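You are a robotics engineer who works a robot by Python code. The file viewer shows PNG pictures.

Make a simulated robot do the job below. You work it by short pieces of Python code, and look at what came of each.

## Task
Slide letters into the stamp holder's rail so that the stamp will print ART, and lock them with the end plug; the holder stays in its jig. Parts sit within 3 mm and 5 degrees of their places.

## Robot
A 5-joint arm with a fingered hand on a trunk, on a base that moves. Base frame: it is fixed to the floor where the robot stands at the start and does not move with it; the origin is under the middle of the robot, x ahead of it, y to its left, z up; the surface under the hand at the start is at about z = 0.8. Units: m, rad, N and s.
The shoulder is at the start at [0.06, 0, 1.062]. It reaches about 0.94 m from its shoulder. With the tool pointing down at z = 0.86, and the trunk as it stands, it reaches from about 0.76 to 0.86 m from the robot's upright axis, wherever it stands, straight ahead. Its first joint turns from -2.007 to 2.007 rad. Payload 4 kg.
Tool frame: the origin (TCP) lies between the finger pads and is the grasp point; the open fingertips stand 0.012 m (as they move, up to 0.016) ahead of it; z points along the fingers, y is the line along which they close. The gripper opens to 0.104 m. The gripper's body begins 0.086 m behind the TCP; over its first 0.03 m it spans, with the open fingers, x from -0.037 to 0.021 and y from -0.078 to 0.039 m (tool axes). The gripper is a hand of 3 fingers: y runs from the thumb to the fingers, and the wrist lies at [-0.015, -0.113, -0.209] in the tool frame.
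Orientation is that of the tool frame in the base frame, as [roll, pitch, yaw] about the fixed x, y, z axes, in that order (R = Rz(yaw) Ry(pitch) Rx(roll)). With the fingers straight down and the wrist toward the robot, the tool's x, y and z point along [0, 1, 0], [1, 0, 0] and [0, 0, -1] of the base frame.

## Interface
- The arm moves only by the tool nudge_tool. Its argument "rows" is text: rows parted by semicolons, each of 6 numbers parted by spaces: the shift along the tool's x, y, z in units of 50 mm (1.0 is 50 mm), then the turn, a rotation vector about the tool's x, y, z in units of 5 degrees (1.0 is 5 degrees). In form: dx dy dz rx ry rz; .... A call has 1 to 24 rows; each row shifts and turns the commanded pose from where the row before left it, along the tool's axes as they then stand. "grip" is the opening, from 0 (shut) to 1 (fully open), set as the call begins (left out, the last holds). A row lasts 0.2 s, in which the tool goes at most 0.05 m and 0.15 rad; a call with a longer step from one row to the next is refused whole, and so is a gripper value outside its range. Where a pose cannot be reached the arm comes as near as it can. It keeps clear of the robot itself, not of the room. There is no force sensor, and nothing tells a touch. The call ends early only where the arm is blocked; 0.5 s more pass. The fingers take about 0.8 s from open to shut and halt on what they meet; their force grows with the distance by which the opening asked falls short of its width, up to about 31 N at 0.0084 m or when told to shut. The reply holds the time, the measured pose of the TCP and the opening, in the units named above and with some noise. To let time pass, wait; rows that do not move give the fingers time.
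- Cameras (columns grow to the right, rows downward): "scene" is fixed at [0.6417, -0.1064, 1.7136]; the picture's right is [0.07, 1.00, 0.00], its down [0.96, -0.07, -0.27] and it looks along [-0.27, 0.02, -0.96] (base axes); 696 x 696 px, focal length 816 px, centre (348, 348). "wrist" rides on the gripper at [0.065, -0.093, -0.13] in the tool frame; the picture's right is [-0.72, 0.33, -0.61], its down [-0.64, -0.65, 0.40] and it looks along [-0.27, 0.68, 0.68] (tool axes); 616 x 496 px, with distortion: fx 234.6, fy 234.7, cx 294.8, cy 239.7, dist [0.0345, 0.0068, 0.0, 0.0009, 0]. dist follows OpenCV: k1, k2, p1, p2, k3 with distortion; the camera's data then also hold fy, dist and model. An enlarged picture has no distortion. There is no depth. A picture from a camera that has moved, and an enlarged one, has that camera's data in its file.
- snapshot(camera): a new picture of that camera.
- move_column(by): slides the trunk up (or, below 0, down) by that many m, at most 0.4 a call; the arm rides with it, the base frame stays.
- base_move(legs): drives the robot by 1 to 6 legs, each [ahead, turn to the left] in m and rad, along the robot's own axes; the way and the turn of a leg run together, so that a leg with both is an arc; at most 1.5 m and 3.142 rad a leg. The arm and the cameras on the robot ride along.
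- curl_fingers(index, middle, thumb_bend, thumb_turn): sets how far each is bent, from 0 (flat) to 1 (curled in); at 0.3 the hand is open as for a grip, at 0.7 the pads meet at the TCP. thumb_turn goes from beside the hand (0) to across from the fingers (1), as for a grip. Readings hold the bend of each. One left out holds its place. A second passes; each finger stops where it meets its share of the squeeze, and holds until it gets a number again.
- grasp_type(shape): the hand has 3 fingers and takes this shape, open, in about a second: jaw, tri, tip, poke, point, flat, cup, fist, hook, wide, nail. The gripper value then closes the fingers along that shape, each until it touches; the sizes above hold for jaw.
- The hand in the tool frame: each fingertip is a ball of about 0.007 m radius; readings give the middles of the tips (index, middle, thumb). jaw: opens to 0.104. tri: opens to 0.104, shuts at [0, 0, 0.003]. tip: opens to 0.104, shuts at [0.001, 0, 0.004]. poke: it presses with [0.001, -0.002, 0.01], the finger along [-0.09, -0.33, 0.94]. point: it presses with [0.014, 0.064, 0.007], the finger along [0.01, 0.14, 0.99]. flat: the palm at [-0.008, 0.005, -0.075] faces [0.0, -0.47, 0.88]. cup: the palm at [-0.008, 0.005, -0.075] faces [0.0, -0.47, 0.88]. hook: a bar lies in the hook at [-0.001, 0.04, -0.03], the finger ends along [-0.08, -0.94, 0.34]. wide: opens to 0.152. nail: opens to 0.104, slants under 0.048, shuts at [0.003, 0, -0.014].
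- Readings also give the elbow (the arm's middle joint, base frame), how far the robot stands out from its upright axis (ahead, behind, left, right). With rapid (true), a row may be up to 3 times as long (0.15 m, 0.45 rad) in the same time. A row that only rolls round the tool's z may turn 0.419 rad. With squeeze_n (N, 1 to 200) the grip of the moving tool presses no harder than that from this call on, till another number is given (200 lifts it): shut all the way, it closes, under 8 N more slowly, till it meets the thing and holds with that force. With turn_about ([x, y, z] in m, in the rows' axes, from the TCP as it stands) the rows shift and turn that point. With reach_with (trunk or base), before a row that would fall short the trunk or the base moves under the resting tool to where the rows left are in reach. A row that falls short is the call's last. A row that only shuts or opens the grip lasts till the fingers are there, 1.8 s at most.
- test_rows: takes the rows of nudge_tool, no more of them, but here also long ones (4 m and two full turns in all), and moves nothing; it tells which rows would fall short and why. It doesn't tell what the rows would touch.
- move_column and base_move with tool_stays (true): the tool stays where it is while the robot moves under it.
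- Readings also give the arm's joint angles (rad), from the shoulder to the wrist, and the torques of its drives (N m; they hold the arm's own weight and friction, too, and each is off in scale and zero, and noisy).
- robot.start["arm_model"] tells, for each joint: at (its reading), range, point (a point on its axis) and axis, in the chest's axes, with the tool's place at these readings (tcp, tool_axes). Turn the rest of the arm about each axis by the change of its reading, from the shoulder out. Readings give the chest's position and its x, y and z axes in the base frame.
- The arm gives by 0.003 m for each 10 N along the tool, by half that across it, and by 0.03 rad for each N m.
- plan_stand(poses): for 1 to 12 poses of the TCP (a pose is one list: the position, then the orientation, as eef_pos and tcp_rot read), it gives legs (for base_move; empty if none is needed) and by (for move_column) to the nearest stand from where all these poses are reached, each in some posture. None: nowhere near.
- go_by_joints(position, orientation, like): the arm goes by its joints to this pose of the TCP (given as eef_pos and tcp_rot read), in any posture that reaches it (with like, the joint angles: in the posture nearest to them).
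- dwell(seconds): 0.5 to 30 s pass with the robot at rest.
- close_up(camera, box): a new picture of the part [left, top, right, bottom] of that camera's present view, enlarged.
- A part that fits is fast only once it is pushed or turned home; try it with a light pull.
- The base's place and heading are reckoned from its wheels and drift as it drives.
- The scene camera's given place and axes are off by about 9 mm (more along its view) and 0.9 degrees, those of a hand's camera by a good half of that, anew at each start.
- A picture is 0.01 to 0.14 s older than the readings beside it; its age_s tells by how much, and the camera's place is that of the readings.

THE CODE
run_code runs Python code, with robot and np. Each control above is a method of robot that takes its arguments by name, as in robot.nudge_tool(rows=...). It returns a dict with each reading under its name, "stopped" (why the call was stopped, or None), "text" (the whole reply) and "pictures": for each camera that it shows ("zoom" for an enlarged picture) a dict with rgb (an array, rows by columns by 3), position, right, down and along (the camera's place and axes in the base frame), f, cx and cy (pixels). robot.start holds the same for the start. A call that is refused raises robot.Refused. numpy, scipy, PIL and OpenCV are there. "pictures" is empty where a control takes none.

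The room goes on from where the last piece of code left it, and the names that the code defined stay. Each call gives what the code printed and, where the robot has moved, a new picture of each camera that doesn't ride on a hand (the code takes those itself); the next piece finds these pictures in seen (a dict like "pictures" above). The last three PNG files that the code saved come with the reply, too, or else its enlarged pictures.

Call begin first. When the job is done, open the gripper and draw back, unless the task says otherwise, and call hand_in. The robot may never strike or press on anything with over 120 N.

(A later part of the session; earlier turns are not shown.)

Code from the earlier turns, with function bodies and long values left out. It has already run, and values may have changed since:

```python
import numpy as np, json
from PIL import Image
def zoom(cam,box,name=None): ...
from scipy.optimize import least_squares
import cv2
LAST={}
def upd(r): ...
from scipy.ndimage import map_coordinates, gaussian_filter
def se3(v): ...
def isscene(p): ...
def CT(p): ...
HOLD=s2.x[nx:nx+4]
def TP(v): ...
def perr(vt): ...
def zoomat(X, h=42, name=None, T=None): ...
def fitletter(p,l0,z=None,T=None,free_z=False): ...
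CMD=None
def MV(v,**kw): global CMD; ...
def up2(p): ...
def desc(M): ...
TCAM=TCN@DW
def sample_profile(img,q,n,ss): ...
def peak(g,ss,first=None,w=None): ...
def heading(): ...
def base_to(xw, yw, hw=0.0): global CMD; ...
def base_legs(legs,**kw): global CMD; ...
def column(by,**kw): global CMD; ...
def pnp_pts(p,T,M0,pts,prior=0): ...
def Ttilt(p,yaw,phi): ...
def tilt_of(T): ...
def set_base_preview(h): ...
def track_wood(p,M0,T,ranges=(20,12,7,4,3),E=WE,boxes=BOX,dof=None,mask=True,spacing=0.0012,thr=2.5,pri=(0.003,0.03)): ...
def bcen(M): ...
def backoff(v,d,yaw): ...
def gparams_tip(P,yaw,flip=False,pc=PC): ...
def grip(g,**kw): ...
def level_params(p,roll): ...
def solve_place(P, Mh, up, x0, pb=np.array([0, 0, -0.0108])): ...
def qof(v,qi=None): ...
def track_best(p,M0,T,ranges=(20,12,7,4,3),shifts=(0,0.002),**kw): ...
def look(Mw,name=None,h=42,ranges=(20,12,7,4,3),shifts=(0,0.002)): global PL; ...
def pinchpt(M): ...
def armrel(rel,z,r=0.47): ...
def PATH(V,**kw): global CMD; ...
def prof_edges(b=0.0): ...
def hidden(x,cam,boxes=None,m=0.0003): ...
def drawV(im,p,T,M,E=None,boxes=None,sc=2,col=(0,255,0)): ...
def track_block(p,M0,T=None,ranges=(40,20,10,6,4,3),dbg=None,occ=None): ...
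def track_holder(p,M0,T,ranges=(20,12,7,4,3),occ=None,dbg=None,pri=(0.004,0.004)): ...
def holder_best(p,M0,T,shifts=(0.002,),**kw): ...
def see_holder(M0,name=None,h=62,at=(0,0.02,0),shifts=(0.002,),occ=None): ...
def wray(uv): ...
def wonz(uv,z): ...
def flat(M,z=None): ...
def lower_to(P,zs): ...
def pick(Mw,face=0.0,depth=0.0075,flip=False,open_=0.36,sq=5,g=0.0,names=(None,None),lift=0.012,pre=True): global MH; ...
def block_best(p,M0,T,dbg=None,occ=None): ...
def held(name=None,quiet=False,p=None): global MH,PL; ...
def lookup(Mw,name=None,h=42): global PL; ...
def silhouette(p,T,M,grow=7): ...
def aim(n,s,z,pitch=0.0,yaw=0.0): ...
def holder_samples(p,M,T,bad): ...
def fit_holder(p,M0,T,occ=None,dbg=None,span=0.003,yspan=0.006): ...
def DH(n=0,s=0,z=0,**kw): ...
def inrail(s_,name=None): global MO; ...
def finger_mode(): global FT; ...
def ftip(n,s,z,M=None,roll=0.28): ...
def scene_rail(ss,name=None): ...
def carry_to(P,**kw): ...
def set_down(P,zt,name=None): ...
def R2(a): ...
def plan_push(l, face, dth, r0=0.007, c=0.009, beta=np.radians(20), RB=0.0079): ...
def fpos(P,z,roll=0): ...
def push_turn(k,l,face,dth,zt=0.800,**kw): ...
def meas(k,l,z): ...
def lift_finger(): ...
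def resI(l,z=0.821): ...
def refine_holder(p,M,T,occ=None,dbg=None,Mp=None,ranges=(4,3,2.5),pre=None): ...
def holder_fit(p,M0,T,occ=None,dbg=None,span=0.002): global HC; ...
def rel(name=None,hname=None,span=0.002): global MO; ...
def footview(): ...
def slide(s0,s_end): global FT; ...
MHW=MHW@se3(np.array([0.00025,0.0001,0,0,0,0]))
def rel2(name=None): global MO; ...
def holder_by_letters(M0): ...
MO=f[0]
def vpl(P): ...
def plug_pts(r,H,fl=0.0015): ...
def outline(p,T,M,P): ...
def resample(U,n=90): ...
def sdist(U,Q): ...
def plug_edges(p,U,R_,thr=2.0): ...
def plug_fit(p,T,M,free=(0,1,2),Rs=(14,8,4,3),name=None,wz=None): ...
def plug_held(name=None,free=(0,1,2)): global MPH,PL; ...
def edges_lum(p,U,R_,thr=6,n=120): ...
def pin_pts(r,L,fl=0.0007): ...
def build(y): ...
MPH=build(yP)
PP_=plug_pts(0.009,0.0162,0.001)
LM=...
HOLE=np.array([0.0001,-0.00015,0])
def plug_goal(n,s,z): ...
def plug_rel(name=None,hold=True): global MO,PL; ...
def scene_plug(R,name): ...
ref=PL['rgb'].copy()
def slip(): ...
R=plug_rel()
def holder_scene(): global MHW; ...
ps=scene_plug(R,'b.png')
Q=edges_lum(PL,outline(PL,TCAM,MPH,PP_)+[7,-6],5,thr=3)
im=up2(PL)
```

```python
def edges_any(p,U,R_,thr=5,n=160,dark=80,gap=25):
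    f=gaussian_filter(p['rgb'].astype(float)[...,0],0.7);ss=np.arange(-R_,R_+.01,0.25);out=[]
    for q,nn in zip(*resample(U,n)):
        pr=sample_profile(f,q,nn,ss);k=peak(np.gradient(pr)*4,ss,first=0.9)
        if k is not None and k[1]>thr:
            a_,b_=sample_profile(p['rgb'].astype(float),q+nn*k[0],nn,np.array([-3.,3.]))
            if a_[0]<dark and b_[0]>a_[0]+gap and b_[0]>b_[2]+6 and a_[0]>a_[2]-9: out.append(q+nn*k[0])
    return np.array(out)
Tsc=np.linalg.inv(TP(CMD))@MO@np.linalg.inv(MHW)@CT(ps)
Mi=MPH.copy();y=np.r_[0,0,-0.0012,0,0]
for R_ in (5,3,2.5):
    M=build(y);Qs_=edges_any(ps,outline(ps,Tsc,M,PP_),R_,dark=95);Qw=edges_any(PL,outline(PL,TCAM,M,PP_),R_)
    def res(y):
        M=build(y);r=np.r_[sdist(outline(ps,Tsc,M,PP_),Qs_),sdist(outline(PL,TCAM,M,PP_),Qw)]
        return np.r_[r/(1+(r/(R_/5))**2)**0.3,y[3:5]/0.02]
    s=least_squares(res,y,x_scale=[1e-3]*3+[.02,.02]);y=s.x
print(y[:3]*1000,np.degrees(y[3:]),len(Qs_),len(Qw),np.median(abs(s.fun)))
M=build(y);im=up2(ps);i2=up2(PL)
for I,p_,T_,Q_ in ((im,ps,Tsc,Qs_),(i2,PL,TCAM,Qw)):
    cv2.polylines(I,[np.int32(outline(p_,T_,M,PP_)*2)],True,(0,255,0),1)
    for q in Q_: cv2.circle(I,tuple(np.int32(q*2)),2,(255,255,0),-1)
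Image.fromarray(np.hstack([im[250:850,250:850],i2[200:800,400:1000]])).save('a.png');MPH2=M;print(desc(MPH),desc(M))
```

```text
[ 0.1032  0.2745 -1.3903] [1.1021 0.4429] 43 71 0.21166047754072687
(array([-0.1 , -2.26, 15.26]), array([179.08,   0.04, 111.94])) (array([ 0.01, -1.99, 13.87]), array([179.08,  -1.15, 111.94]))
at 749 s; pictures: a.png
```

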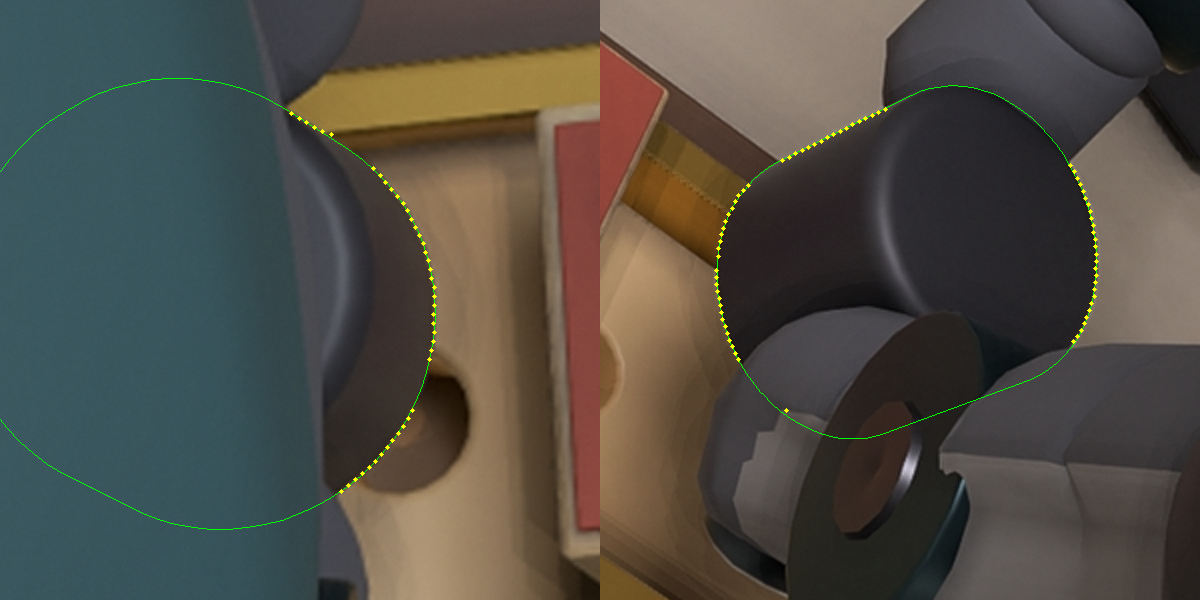

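```python
MPH=MPH2
v=plug_goal(0,0,0.02);ANG=v[3:]+[-0.05,0];print(v[3:],ANG)
def pin_goal(n,s,z):
    P=(MO@np.r_[HOLE+[n,s,z],1])[:3];p=P.copy()
    for i in range(6): v=np.r_[p,ANG];p=p+P-(TP(v)@MPH@[0,0,-0.007,1])[:3]
    return np.r_[p,ANG]
def plug_track(name=None,update=True):
    global MO,PL,MPH,Mi,ps
    M,n_,e_=holder_by_letters(MO);MO=M
    PL=zoomat((MPH2@[0,0,0.0,1])[:3],T=np.eye(4));ps=zoom('scene',[180,450,240,510])
    Tsc=np.linalg.inv(TP(CMD))@MO@np.linalg.inv(MHW)@CT(ps);Mi=MPH.copy();y=np.zeros(5)
    Hc=np.linalg.inv(TP(CMD))@MO;Abox=np.array([[a,b,c] for a in(-.0105,.0105) for b in (0.0097,0.03) for c in (0,0.0215)])
    for R_ in (8,4,2.5):
        M=build(y);Qs_=edges_any(ps,outline(ps,Tsc,M,PP_),R_,dark=95,thr=2.5,gap=12);Qw=edges_any(PL,outline(PL,TCAM,M,PP_),R_,thr=3,gap=18)
        if len(Qs_): Qs_=Qs_[sdist(outline(ps,Tsc,Hc,Abox),Qs_)>2]
        Qw=Qw[sdist(outline(PL,TCAM,Hc,Abox),Qw)>2]
        def res(y):
            M=build(y);r=np.r_[sdist(outline(ps,Tsc,M,PP_),Qs_) if len(Qs_) else [],sdist(outline(PL,TCAM,M,PP_),Qw)]
            return np.r_[r/(1+(r/(R_/5))**2)**0.3,y[3:5]/0.01,y[:3]/0.001]
        s=least_squares(res,y,x_scale=[1e-3]*3+[.02,.02]);y=s.x
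    M=build(y);R=np.linalg.inv(Hc)@M;tip=(R@[0,0,-0.007,1])[:3]-HOLE
    R0=np.linalg.inv(Hc)@MPH;tip0=(R0@[0,0,-0.007,1])[:3]-HOLE
    print('pin tip',np.round(tip*1000,2),'if no slip',np.round(tip0*1000,2),'axis',np.round(np.degrees(R[:2,2]),1),'slip',np.round(y[:3]*1000,2),len(Qs_),len(Qw),'tq',LAST['joint torques'][1],LAST['joint torques'][3])
    if name:
        im=up2(ps);i2=up2(PL)
        for I,p_,T_,Q_ in ((im,ps,Tsc,Qs_),(i2,PL,TCAM,Qw)):
            cv2.polylines(I,[np.int32(outline(p_,T_,M,PP_)*2)],True,(0,255,0),1)
            for q in Q_: cv2.circle(I,tuple(np.int32(q*2)),2,(255,255,0),-1)
        Image.fromarray(np.hstack([im[350:950,300:900],i2[200:800,400:1000]])).save(name)
    return tip0,tip
MV(pin_goal(0,-0.002,0.019));plug_track()
MV(pin_goal(0,-0.0012,0.006),step=0.003);t0_,t1_=plug_track()
DH(-t0_[0],-t0_[1],-0.003,step=0.001);t0_,t1_=plug_track('a.png')
```

```text
[-0.0247  0.0119] [-0.0747  0.0119]
pin tip [ 0.52 -1.19 18.84] if no slip [ 0.44 -1.21 18.99] axis [-2.6 -0.3] slip [-0.02  0.09  0.15] 41 74 tq -11.47 -5.13
pin tip [-0.01 -1.84  5.52] if no slip [-0.17 -1.76  5.74] axis [-2.7 -0. ] slip [-0.09  0.16  0.23] 49 52 tq -11.97 -5.78
pin tip [-0.08 -0.92  2.44] if no slip [-0.24 -0.78  2.64] axis [-2.6  0.2] slip [-0.12  0.17  0.21] 22 36 tq -12.36 -5.24
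at 752 s; pictures: scene, a.png
```

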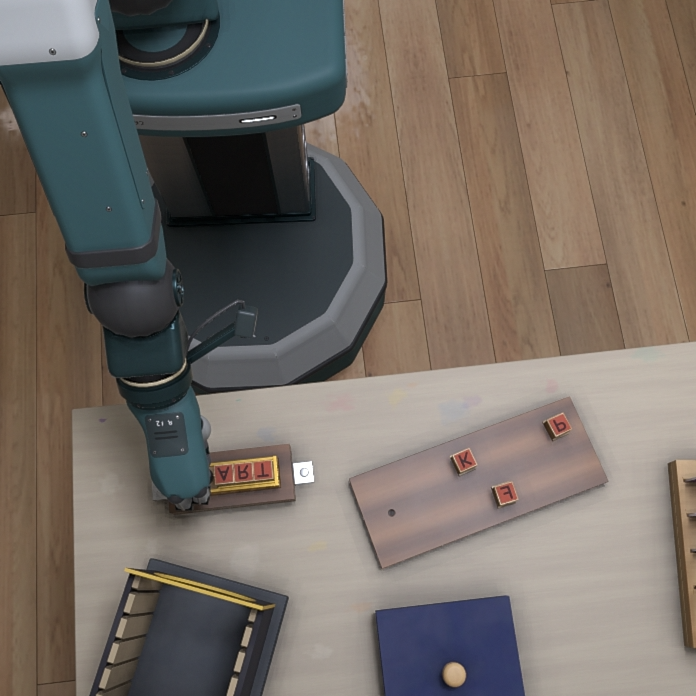

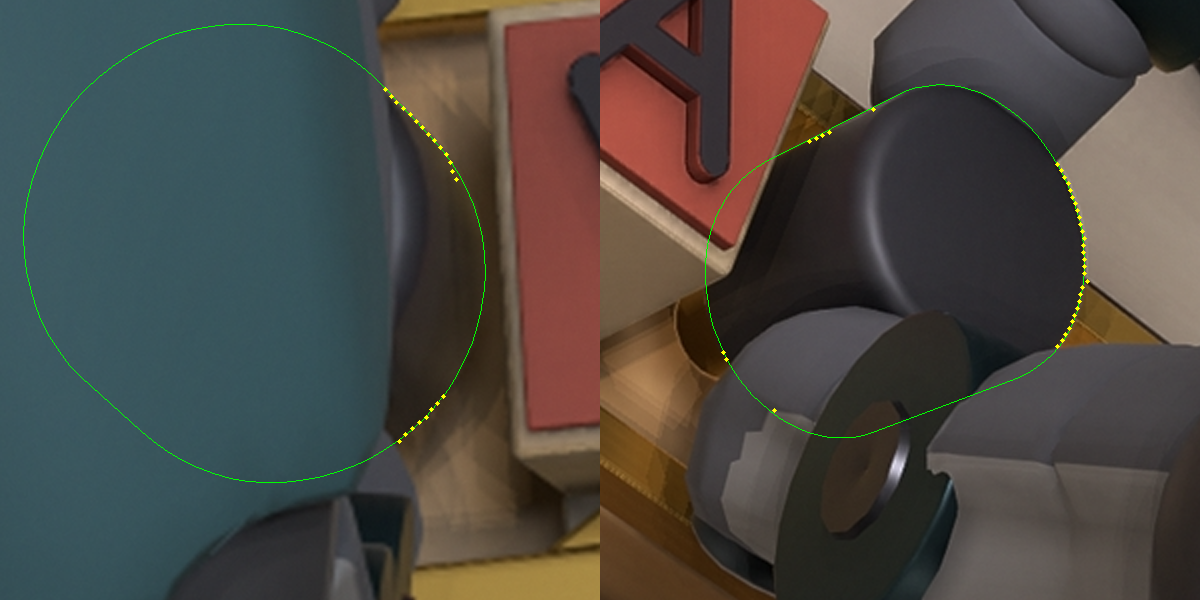

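```python
tip=t1_
for i in range(14):
    e=tip[:2]-[0,0.00015]
    inhole=tip[2]<-0.001
    if np.abs(e).max()>0.00045 and not inhole: DH(-0.7*e[0],-0.7*e[1],0 if tip[2]>0.0003 else 0.0004)
    else: DH(0,0,-0.0007)
    t0_,tip=plug_track('a.png')
    if tip[2]-t0_[2]>0.0006 or tip[2]<-0.0028: break
```

```text
pin tip [0.01 0.12 2.21] if no slip [-0.21  0.25  2.4 ] axis [-2.6  0.2] slip [-0.1   0.22  0.21] 16 31 tq -11.68 -5.12
pin tip [0.07 0.26 2.28] if no slip [-0.1   0.36  2.45] axis [-2.6  0.2] slip [-0.08  0.18  0.17] 15 31 tq -12.68 -4.9
pin tip [1.21 0.14 0.87] if no slip [0.99 0.3  1.06] axis [-2.7  0.3] slip [-0.12  0.22  0.21] 13 34 tq -12.74 -5.22
pin tip [1.13 0.11 1.08] if no slip [0.84 0.3  1.31] axis [-2.8  0.3] slip [-0.14  0.27  0.25] 14 33 tq -13.45 -5.61
pin tip [-0.73  0.38  1.17] if no slip [-0.96  0.52  1.36] axis [-2.7  0.3] slip [-0.11  0.22  0.2 ] 15 34 tq -12.54 -5.22
pin tip [-0.81  0.42  1.09] if no slip [-1.    0.56  1.28] axis [-2.6  0.2] slip [-0.11  0.19  0.21] 14 36 tq -12.09 -5.08
pin tip [0.14 0.33 0.92] if no slip [-0.09  0.48  1.09] axis [-2.7  0.3] slip [-0.11  0.22  0.19] 14 31 tq -11.73 -6.0
pin tip [0.17 0.3  0.93] if no slip [-0.06  0.44  1.11] axis [-2.7  0.3] slip [-0.11  0.22  0.2 ] 15 30 tq -12.73 -5.01
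pin tip [-0.17 -0.39  0.21] if no slip [-0.61 -0.38  0.16] axis [-3.  -0.1] slip [-0.02  0.42 -0.02] 16 34 tq -12.47 -5.23
pin tip [ 0.25 -0.39  0.8 ] if no slip [ 0.04 -0.31  0.93] axis [-2.7  0.1] slip [-0.06  0.21  0.15] 18 30 tq -12.77 -5.68
pin tip [-0.55  0.69  0.79] if no slip [-0.74  0.68  0.9 ] axis [-2.7 -0.1] slip [-0.    0.19  0.12] 11 35 tq -12.93 -5.09
pin tip [-0.55  0.71  0.75] if no slip [-0.78  0.78  0.9 ] axis [-2.7  0.1] slip [-0.06  0.23  0.17] 11 35 tq -12.1 -6.09
pin tip [0.11 0.42 0.7 ] if no slip [0.16 0.73 0.76] axis [-2.7  0.6] slip [-0.24 -0.05  0.06] 13 32 tq -12.06 -5.14
pin tip [ 0.47 -0.19  0.23] if no slip [ 0.79 -0.01  0.07] axis [-2.7  0.4] slip [-0.14 -0.3  -0.18] 17 29 tq -13.51 -5.46
at 758 s; pictures: scene, a.png
```

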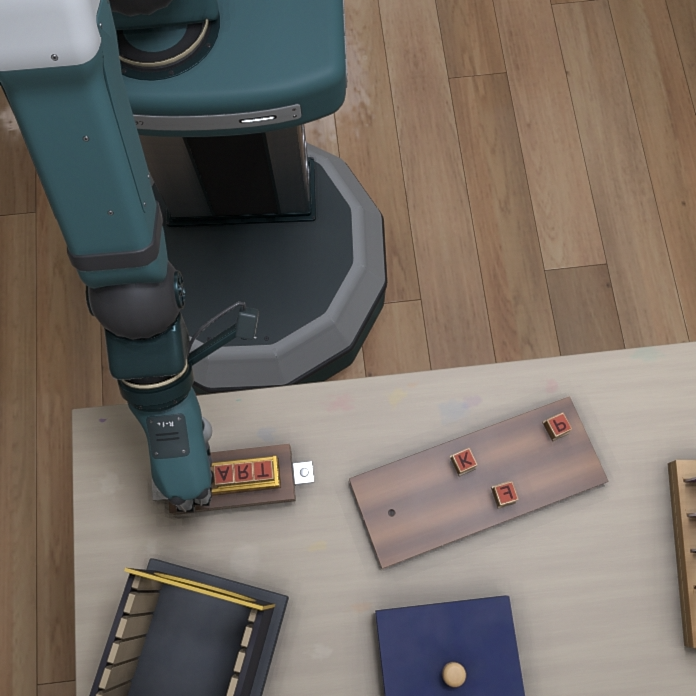

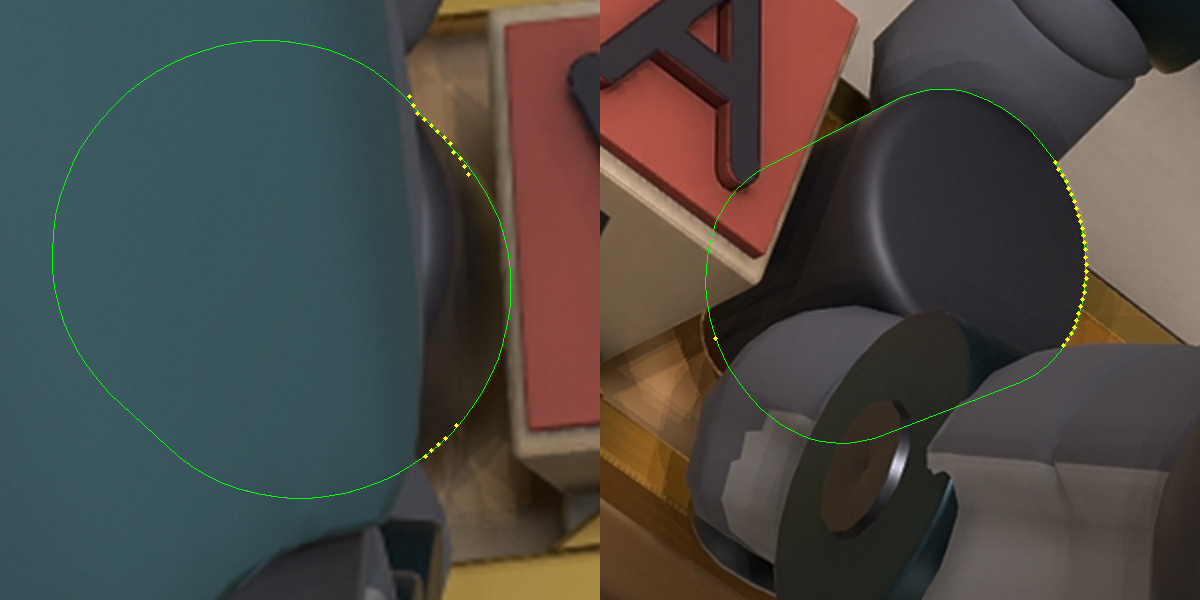

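```python
for i in range(4):
    e=tip[:2]-[0,0.00015]
    DH(-0.4*e[0],-0.4*e[1],-0.0008)
    t0_,tip=plug_track('a.png');print(LAST['fingertips'][0],LAST['fingertips'][2])
    if tip[2]-t0_[2]>0.0006 or tip[2]<-0.0028: break
```

```text
pin tip [ 0.33 -0.    0.07] if no slip [ 0.63  0.22 -0.6 ] axis [-2.6  0.5] slip [-0.17 -0.23 -0.7 ] 16 34 tq -11.97 -5.02
[0.0013, 0.0118, 0.0043] [0.0011, -0.0161, 0.0029]
at 758 s; pictures: scene, a.png
```

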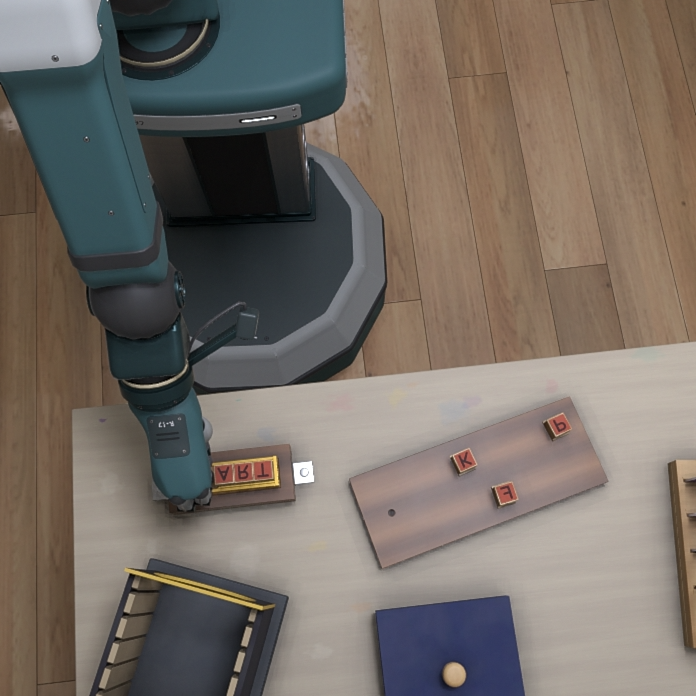

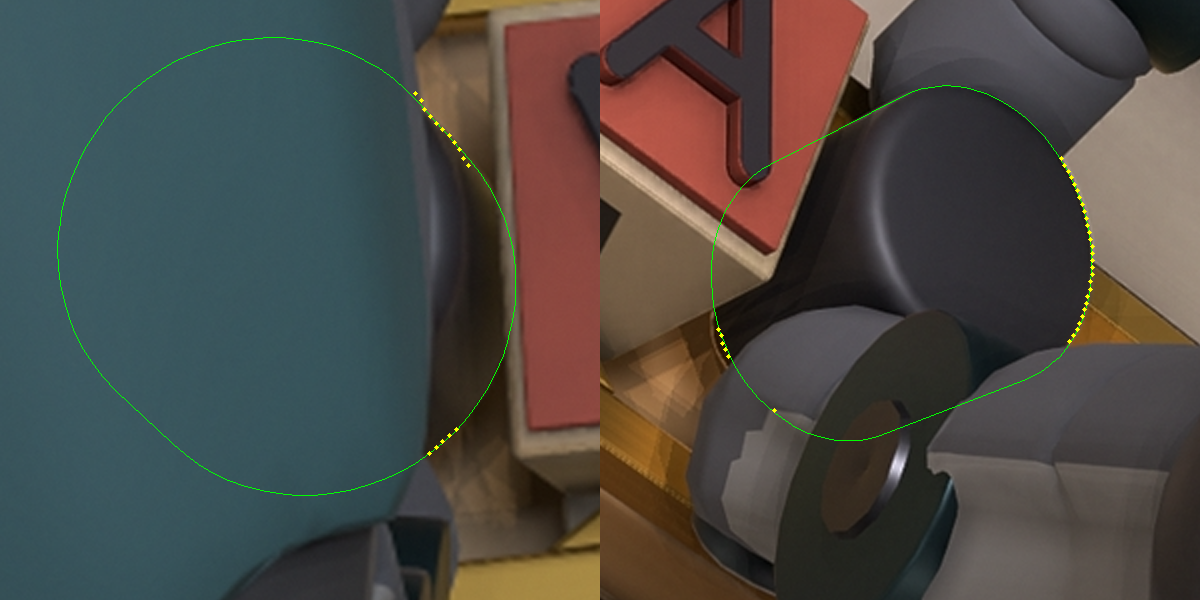

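```python
for i in range(4):
    DH(-0.0004,0,0)
    t0_,tip=plug_track('a.png')
    if tip[2]<-0.0004 or t0_[0]<-0.0007: break
```

```text
pin tip [ 0.31 -0.    0.01] if no slip [ 0.58  0.27 -0.61] axis [-2.6  0.5] slip [-0.21 -0.21 -0.65] 16 34 tq -12.51 -4.78
pin tip [-0.16  0.11 -0.06] if no slip [-0.29  0.37 -0.47] axis [-2.8  0.5] slip [-0.19  0.16 -0.4 ] 13 35 tq -12.15 -4.59
pin tip [-0.18  0.18 -0.02] if no slip [-0.29  0.39 -0.56] axis [-2.9  0.5] slip [-0.15  0.14 -0.53] 13 36 tq -11.71 -4.79
pin tip [-0.7   0.47 -0.02] if no slip [-1.05  0.48 -0.46] axis [-3.  0.] slip [-0.    0.35 -0.42] 11 37 tq -12.5 -5.36
at 760 s; pictures: scene, a.png
```

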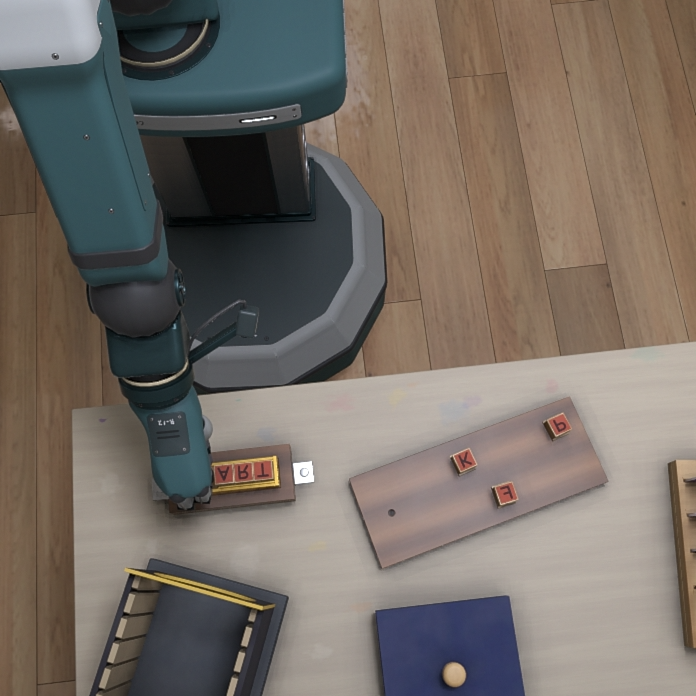

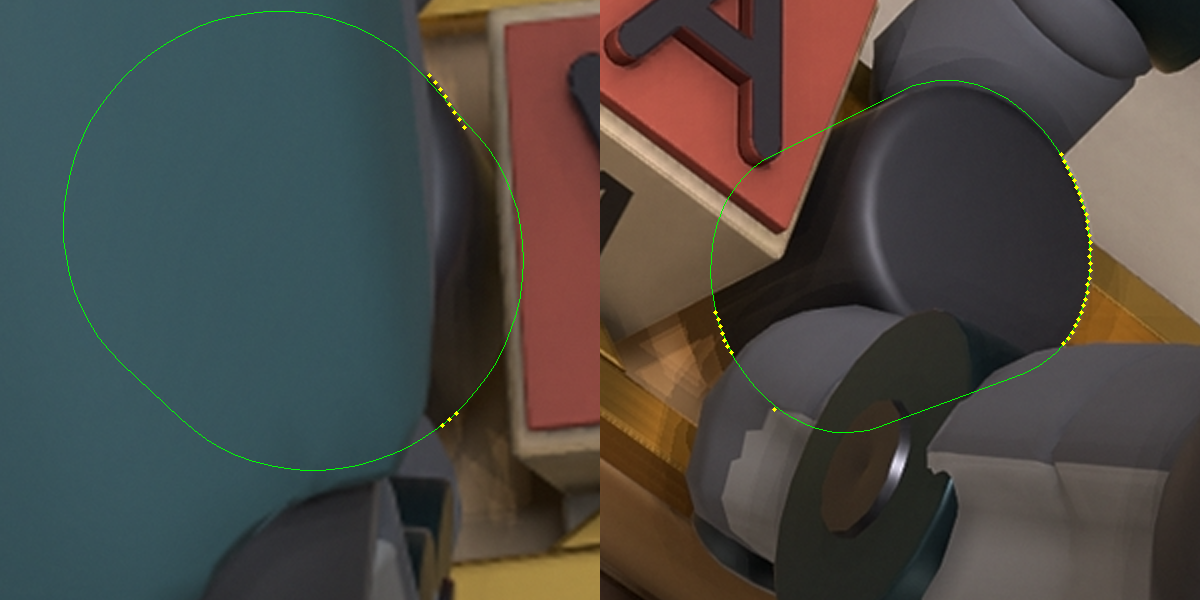

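```python
def edges_any(p,U,R_,thr=5,n=160,dark=80,gap=25):
    wr=not isscene(p)
    f=gaussian_filter(p['rgb'].astype(float),(0.8,0.8,0));ss=np.arange(-R_,R_+.01,0.25);out=[];c=U.mean(0)
    for q,nn in zip(*resample(U,n)):
        top=wr and nn[1]<-0.6 and nn[0]>-0.25
        if wr and nn[1]>0.62: continue
        pr=sample_profile(f[...,0],q,nn,ss);k=peak(np.gradient(pr)*4,ss,first=0.9)
        if k is not None and k[1]>(1.5 if top else thr):
            a_,b_=sample_profile(f,q+nn*k[0],nn,np.array([-3.,3.]))
            if a_[0]<dark and a_[0]>a_[2]-12 and ((b_[0]>a_[0]+gap and b_[0]>b_[2]+6) or (top and b_[0]>a_[0]+7)): out.append(q+nn*k[0])
    return np.array(out)
t0_,tip=plug_track('a.png')
print(LAST['joint angles'],LAST['chest position'])
r=upd(robot.move_column(by=0.003));print(r['stopped'],LAST['joint angles'],LAST['chest position']);CMD[2]+=0.003
t0_,tip=plug_track('b.png')
```

```text
pin tip [-0.68  0.3  -0.09] if no slip [-1.06  0.47 -0.46] axis [-3.5  0.3] slip [-0.14  0.32 -0.35] 13 57 tq -12.5 -5.36
[-0.052, 0.377, 0.0, 2.325, 0.0, -0.278, 0.014] [-0.0004, -0.2794, 1.0591]
None [-0.052, 0.379, 0.0, 2.325, 0.0, -0.278, 0.014] [0.0016, -0.2779, 1.0628]
pin tip [-1.3   0.34  2.4 ] if no slip [-1.44  0.57  2.63] axis [-3.5  0.2] slip [-0.2   0.04  0.24] 14 50 tq -12.12 -5.28
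at 760 s; pictures: scene, a.png, b.png
```

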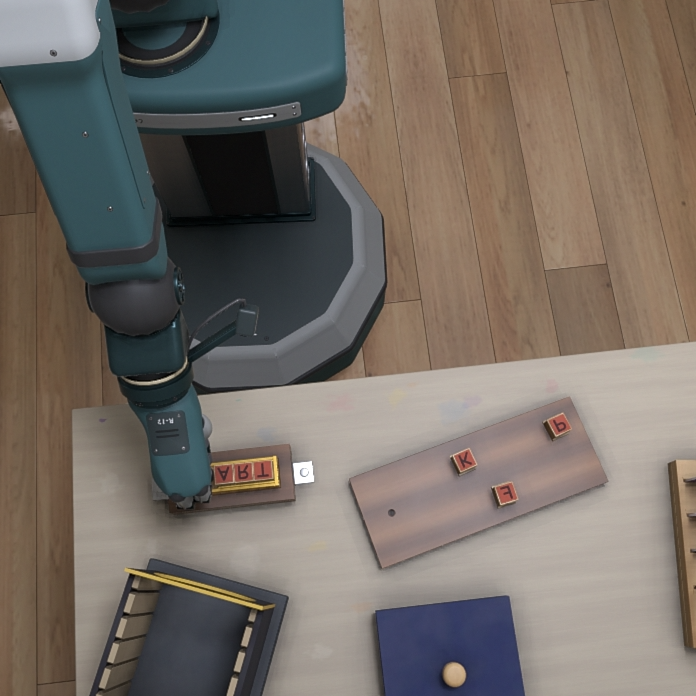

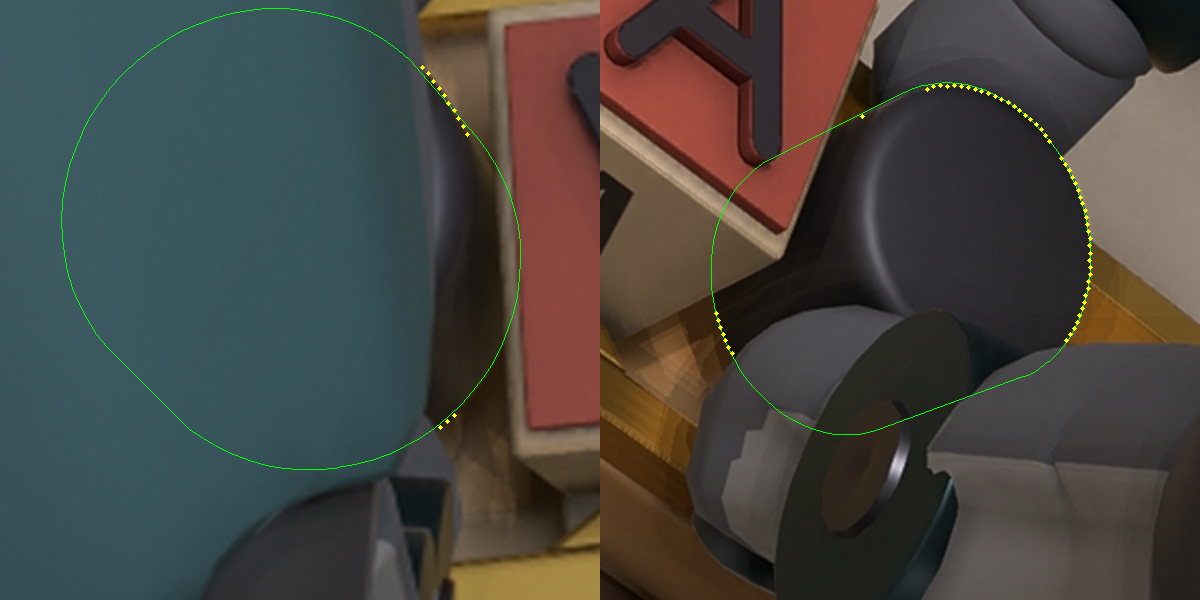

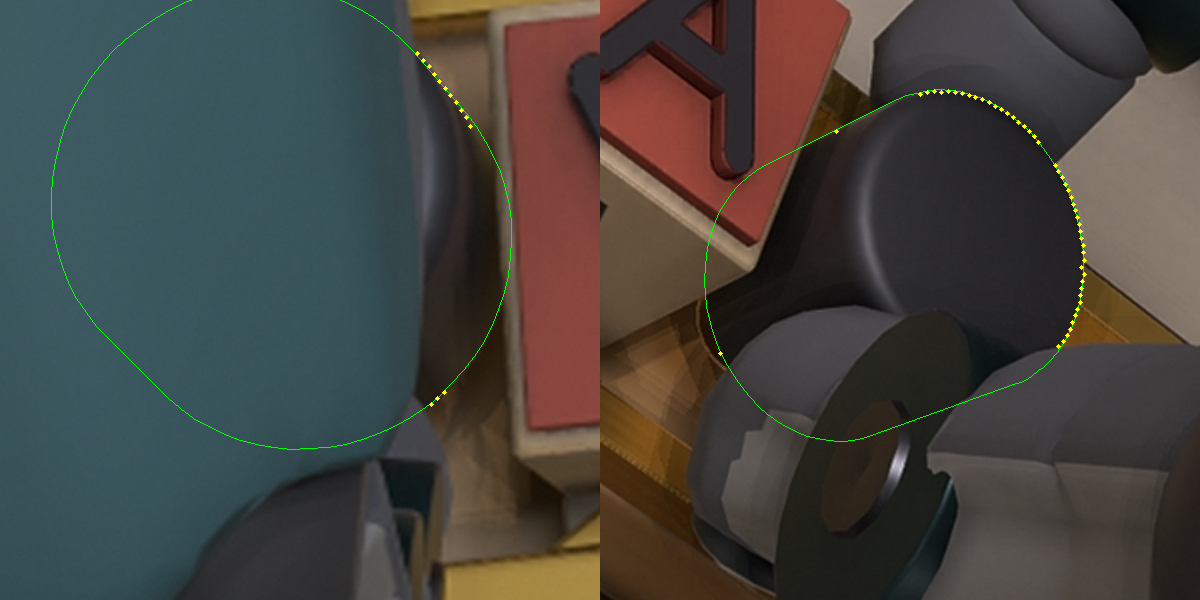

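```python
rng=np.random.default_rng(0)
def centre(tg=(0,0),tol=0.0002,n=25):
    global tip
    for i in range(n):
        t0_,tip=plug_track();e=(t0_[:2]+[0.00015,-0.00018])-np.array(tg)
        if np.linalg.norm(e)<tol: return True
        d=-0.7*e*(np.abs(e)>0.00012)
        DH(d[0],d[1],rng.uniform(-1,1)*0.0005+0.3*(0.0025-t0_[2]))
    return False
print(centre())
r=upd(robot.move_column(by=-0.001));CMD[2]-=0.001
t0_,tip=plug_track('a.png')
```

```text
pin tip [-1.27  0.36  2.38] if no slip [-1.44  0.58  2.63] axis [-3.5  0.2] slip [-0.2   0.06  0.25] 15 51 tq -12.12 -5.28
pin tip [-0.2   0.29  2.19] if no slip [-0.38  0.49  2.42] axis [-3.6  0.3] slip [-0.18  0.07  0.23] 15 50 tq -12.22 -5.97
pin tip [-0.11  0.23  2.18] if no slip [-0.32  0.44  2.42] axis [-3.6  0.2] slip [-0.18  0.08  0.25] 16 50 tq -12.86 -5.54
pin tip [-0.04 -0.63  2.08] if no slip [-0.26 -0.41  2.33] axis [-3.7  0.3] slip [-0.19  0.09  0.27] 20 52 tq -12.1 -5.51
pin tip [-0.11 -0.7   0.96] if no slip [-0.32 -0.47  1.23] axis [-3.6  0.2] slip [-0.21  0.09  0.28] 18 52 tq -12.26 -5.4
pin tip [0.09 0.38 1.86] if no slip [-0.06  0.58  2.08] axis [-3.5  0.3] slip [-0.17  0.04  0.22] 14 50 tq -12.71 -5.11
pin tip [0.02 0.39 1.87] if no slip [-0.14  0.61  2.1 ] axis [-3.5  0.3] slip [-0.19  0.06  0.24] 14 51 tq -12.91 -5.51
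pin tip [ 0.05 -0.55  1.83] if no slip [-0.18 -0.27  2.11] axis [-3.6  0.4] slip [-0.24  0.11  0.29] 21 51 tq -12.42 -4.87
pin tip [-0.07 -0.58  1.77] if no slip [-0.25 -0.34  2.02] axis [-3.5  0.3] slip [-0.2   0.07  0.26] 17 52 tq -12.83 -5.58
pin tip [-0.01  0.34  2.59] if no slip [-0.19  0.55  2.82] axis [-3.6  0.2] slip [-0.19  0.06  0.23] 15 51 tq -12.83 -5.93
pin tip [0.08 0.41 2.68] if no slip [-0.12  0.63  2.91] axis [-3.6  0.3] slip [-0.19  0.08  0.24] 16 52 tq -12.51 -5.16
pin tip [0.61 0.44 3.04] if no slip [0.45 0.63 3.25] axis [-3.6  0.1] slip [-0.18  0.04  0.22] 15 54 tq -12.08 -5.29
pin tip [ 0.63 -0.5   1.85] if no slip [ 0.39 -0.23  2.14] axis [-3.7  0.3] slip [-0.24  0.11  0.3 ] 21 52 tq -12.51 -4.99
pin tip [-0.2   0.51  2.77] if no slip [-0.39  0.72  2.98] axis [-3.7  0.2] slip [-0.18  0.06  0.22] 16 50 tq -13.16 -5.4
pin tip [-0.32  0.58  2.75] if no slip [-0.46  0.79  2.95] axis [-3.5  0.3] slip [-0.17  0.03  0.21] 14 51 tq -12.02 -5.77
pin tip [-0.29 -0.36  2.66] if no slip [-0.52 -0.09  2.92] axis [-3.7  0.4] slip [-0.23  0.1   0.27] 22 51 tq -12.66 -5.53
pin tip [-0.34 -0.38  2.6 ] if no slip [-0.57 -0.12  2.86] axis [-3.7  0.4] slip [-0.22  0.1   0.28] 20 52 tq -12.4 -4.79
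pin tip [ 0.54 -0.47  2.49] if no slip [ 0.38 -0.2   2.69] axis [-3.6  0.4] slip [-0.23  0.04  0.21] 21 53 tq -12.43 -6.2
pin tip [-0.28 -0.43  2.33] if no slip [-0.52 -0.1   2.62] axis [-3.6  0.5] slip [-0.27  0.11  0.31] 21 53 tq -13.43 -5.14
pin tip [-0.33 -0.31  2.38] if no slip [-0.54 -0.06  2.63] axis [-3.7  0.4] slip [-0.21  0.09  0.26] 20 53 tq -11.93 -5.29
pin tip [-0.37 -0.25  1.33] if no slip [-0.58 -0.02  1.6 ] axis [-3.6  0.3] slip [-0.2   0.09  0.27] 17 51 tq -12.17 -5.42
pin tip [-0.21 -0.23  2.05] if no slip [-0.42  0.01  2.31] axis [-3.6  0.3] slip [-0.2   0.08  0.27] 17 50 tq -12.99 -5.97
pin tip [0.71 0.62 2.16] if no slip [0.64 0.82 2.34] axis [-3.4  0.2] slip [-0.18 -0.02  0.18] 13 54 tq -12.19 -5.52
pin tip [-0.02 -0.02  1.84] if no slip [-0.21  0.18  2.08] axis [-3.6  0.2] slip [-0.18  0.07  0.25] 16 50 tq -12.92 -5.35
True
pin tip [-0.06 -0.11  0.9 ] if no slip [-0.15  0.12  1.08] axis [-3.5  0.4] slip [-0.19 -0.    0.18] 15 51 tq -12.35 -5.17
at 771 s; pictures: scene, a.png
```

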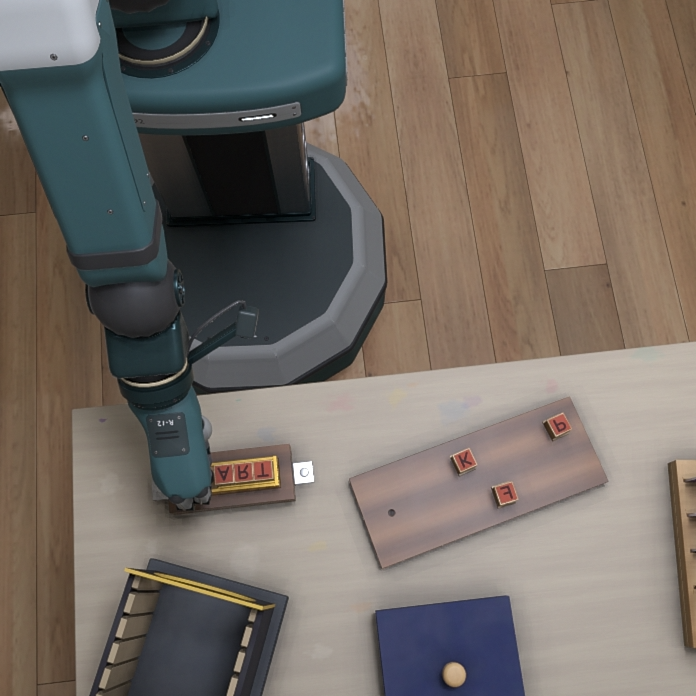

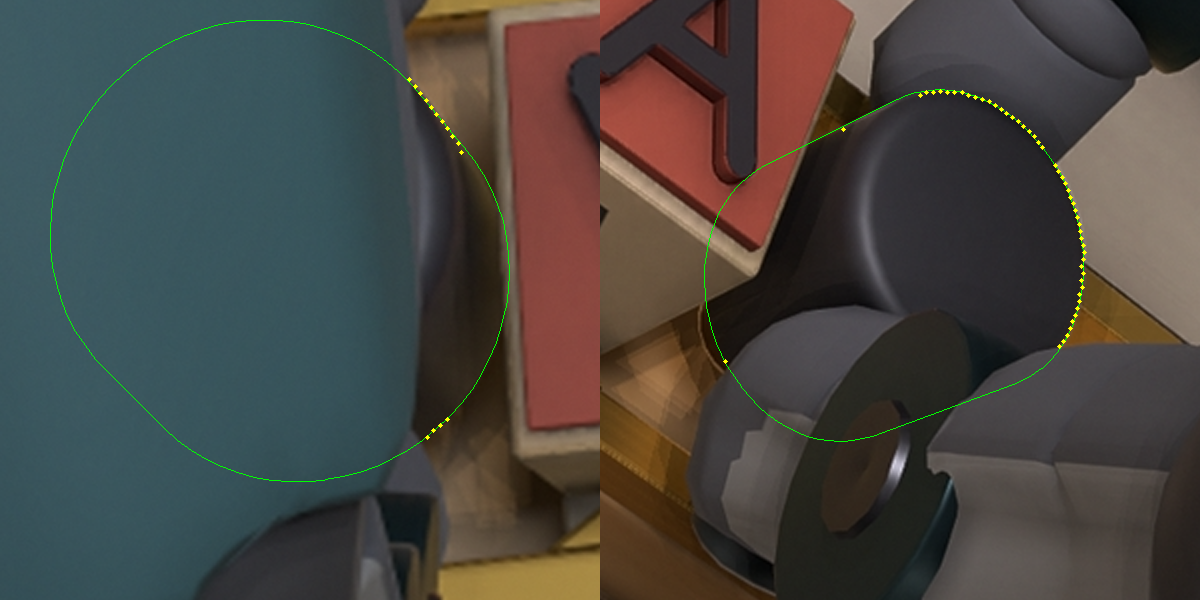

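```python
def col(dz):
    r=upd(robot.move_column(by=dz));CMD[2]+=dz
    if r['stopped']: print('STOPPED',r['stopped'])
for i in range(4):
    col(-0.001);t0_,tip=plug_track('a.png')
    if tip[2]-t0_[2]>0.0005: break
```

```text
pin tip [-0.06  0.02  0.24] if no slip [-0.09  0.17  0.21] axis [-3.4  0.1] slip [-0.14 -0.03 -0.03] 15 55 tq -12.52 -5.2
pin tip [-0.08  0.04 -0.08] if no slip [-0.11  0.23 -0.49] axis [-3.3  0.2] slip [-0.16 -0.01 -0.41] 14 55 tq -12.15 -5.43
pin tip [-0.12  0.12 -0.26] if no slip [-0.09  0.27 -1.57] axis [-3.3  0.2] slip [-0.12  0.   -1.31] 13 56 tq -12.64 -5.33
at 772 s; pictures: scene, a.png
```

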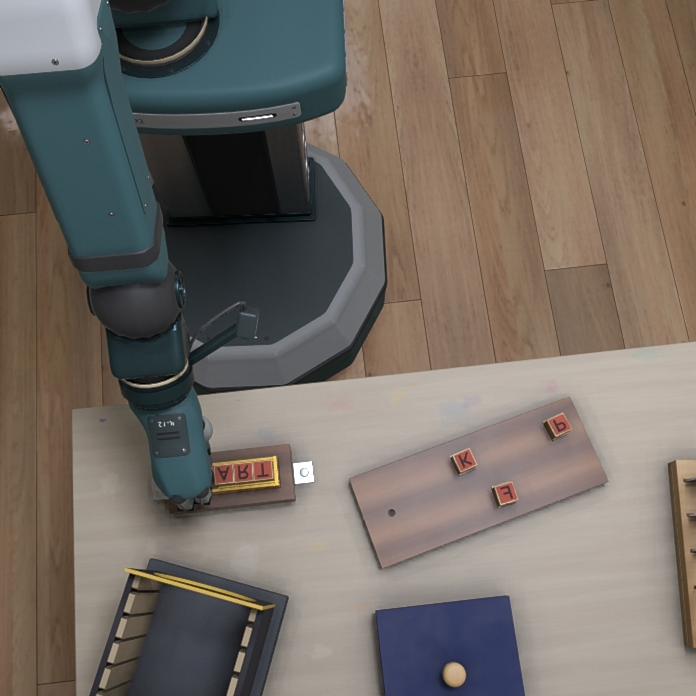

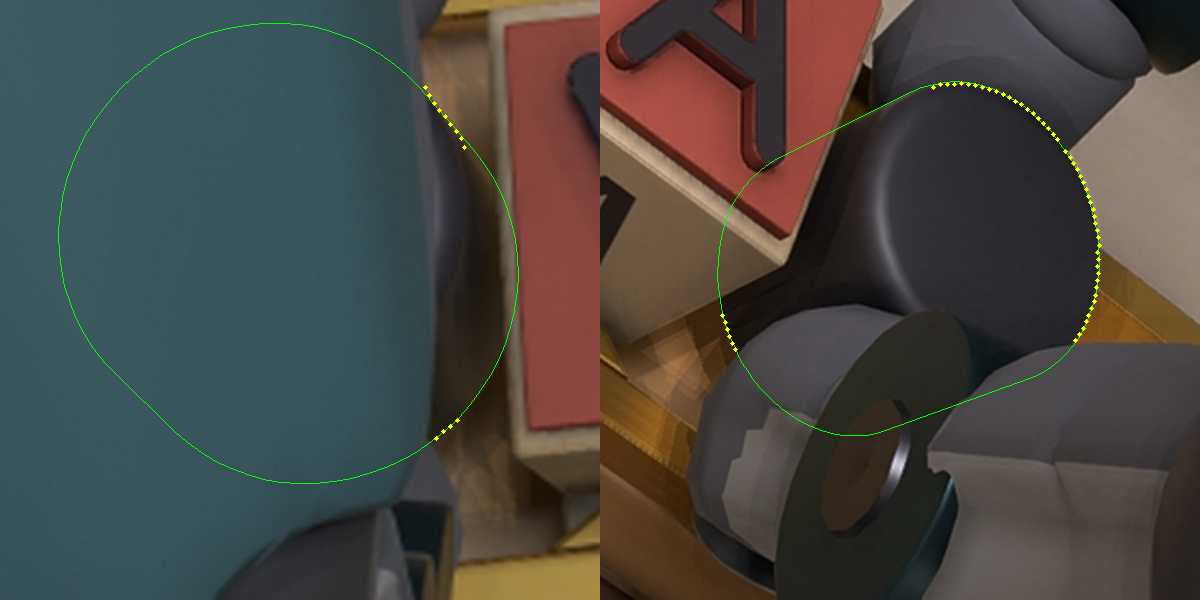

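```python
col(0.0005)
base_v=CMD.copy();log=[]
pat=[(0,-0.6),(-0.6,-0.6),(0.6,-0.6),(0.6,-1.3),(-0.2,-1.3),(-0.2,0),(1.3,0),(1.3,0.6),(-0.3,0.6),(-1.5,0),(0,0)]
for a_,b_ in pat:
    MV(base_v+np.r_[MO[:3,:3]@[a_*1e-3,b_*1e-3,0],0,0],step=0.0005)
    print((a_,b_),end=' ');t0_,tip=plug_track('a.png');log.append((t0_,tip))
    if tip[2]<-0.0008: break
holder_scene()
```

```text
(0, -0.6) pin tip [-0.43 -0.57 -0.21] if no slip [-0.23 -0.64 -1.63] axis [-2.9 -0.1] slip [ 0.05 -0.11 -1.44] 12 59 tq -12.58 -5.12
(-0.6, -0.6) pin tip [-0.34 -0.64 -0.26] if no slip [-0.21 -0.66 -1.66] axis [-3.1 -0.1] slip [ 0.01 -0.08 -1.4 ] 18 57 tq -12.42 -5.57
(0.6, -0.6) pin tip [ 0.32 -0.52 -0.19] if no slip [ 0.63 -0.69 -1.63] axis [-3.2 -0.6] slip [ 0.11 -0.26 -1.46] 19 54 tq -12.53 -5.87
(0.6, -1.3) pin tip [ 0.39 -0.55 -0.22] if no slip [ 0.66 -0.7  -1.59] axis [-3.2 -0.5] slip [ 0.08 -0.23 -1.39] 19 54 tq -12.6 -5.72
(-0.2, -1.3) pin tip [-0.52 -0.95 -0.1 ] if no slip [-0.22 -1.01 -1.48] axis [-2.7 -0.2] slip [ 0.03 -0.2  -1.4 ] 16 53 tq -12.88 -4.88
(-0.2, 0) pin tip [ 0.36 -0.34  0.  ] if no slip [ 0.68 -0.43 -1.54] axis [-3.3 -0.4] slip [ 0.05 -0.27 -1.56] 19 53 tq -12.02 -5.52
(1.3, 0) pin tip [ 0.67 -0.19  0.23] if no slip [ 1.55 -0.39 -1.46] axis [-2.5 -0.1] slip [ 0.18 -0.72 -1.75] 15 51 tq -12.89 -5.72
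(1.3, 0.6) pin tip [0.74 0.47 0.22] if no slip [ 0.82  0.69 -0.86] axis [-2.8  0.4] slip [-0.18 -0.   -1.09] 7 53 tq -12.3 -5.4
(-0.3, 0.6) pin tip [-0.1   0.2  -0.01] if no slip [-0.2   0.41 -1.59] axis [-3.3  0.3] slip [-0.15  0.15 -1.57] 12 57 tq -11.82 -5.13
(-1.5, 0) pin tip [-2.22 -0.28 -0.57] if no slip [-2.81  0.06 -1.28] axis [-3.   0.4] slip [-0.28  0.61 -0.66] 8 53 tq -12.19 -3.93
(0, 0) pin tip [-0.42 -0.29 -0.36] if no slip [-0.37 -0.18 -2.11] axis [-3.4  0.1] slip [-0.09  0.   -1.75] 14 56 tq -12.48 -5.07
holder in scene 3 (array([ 528.09, -248.04,  834.17]), array([0.  , 0.  , 2.39]))
at 781 s; pictures: scene, a.png
```

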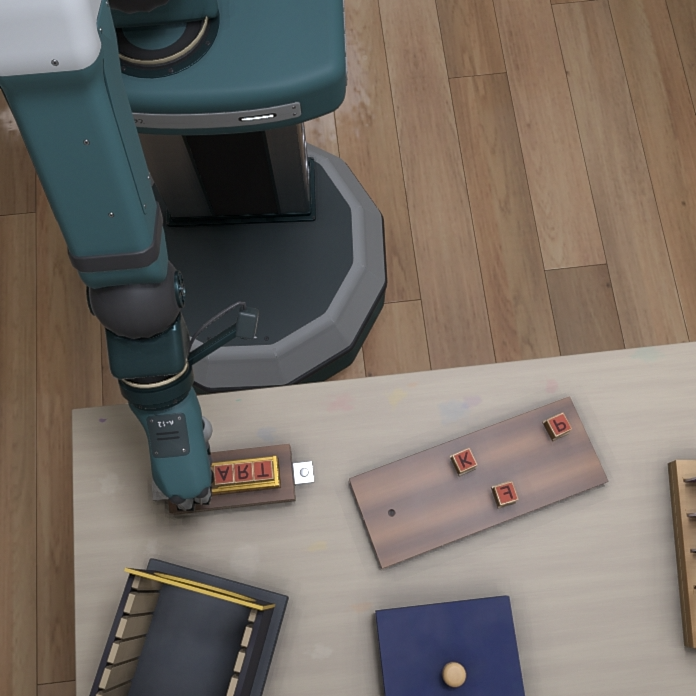

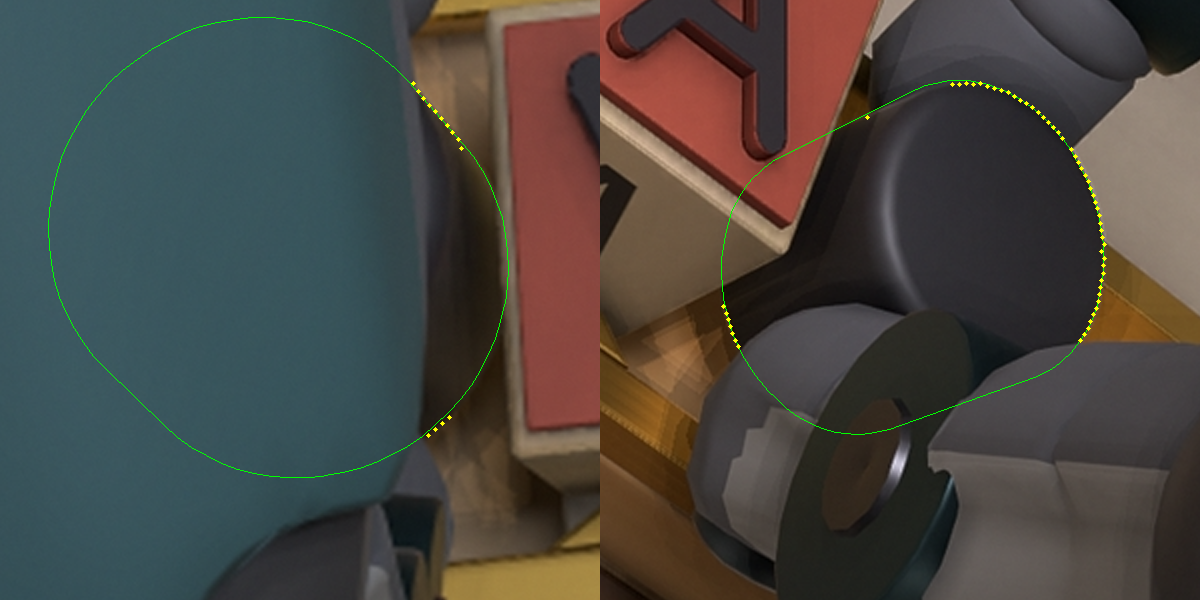

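```python
col(0.005);t0_,tip=plug_track('a.png')
ANG=ANG+[-0.15,0]
v=pin_goal(0.0006,-0.0003,0.005)
V=[]
a0=CMD[3:].copy();a1=ANG.copy()
for t in np.linspace(0,1,7)[1:]:
    ANG=a0+(a1-a0)*t;V.append(pin_goal(0.0006,-0.0005,0.0045))
PATH(V)
t0_,tip=plug_track('b.png');print(perr(CMD))
```

```text
pin tip [-0.02 -0.24  3.88] if no slip [-0.07 -0.16  2.48] axis [-3.5  0.1] slip [-0.06  0.06 -1.4 ] 22 58 tq -13.4 -5.1
pin tip [ 0.31 -0.54  6.2 ] if no slip [ 0.38 -0.6   4.84] axis [-12.2  -0.2] slip [ 0.02  0.12 -1.34] 48 58 tq -12.35 -5.4
[-0.57 -2.49 -0.62  0.12 -0.48]
at 783 s; pictures: scene, a.png, b.png
```

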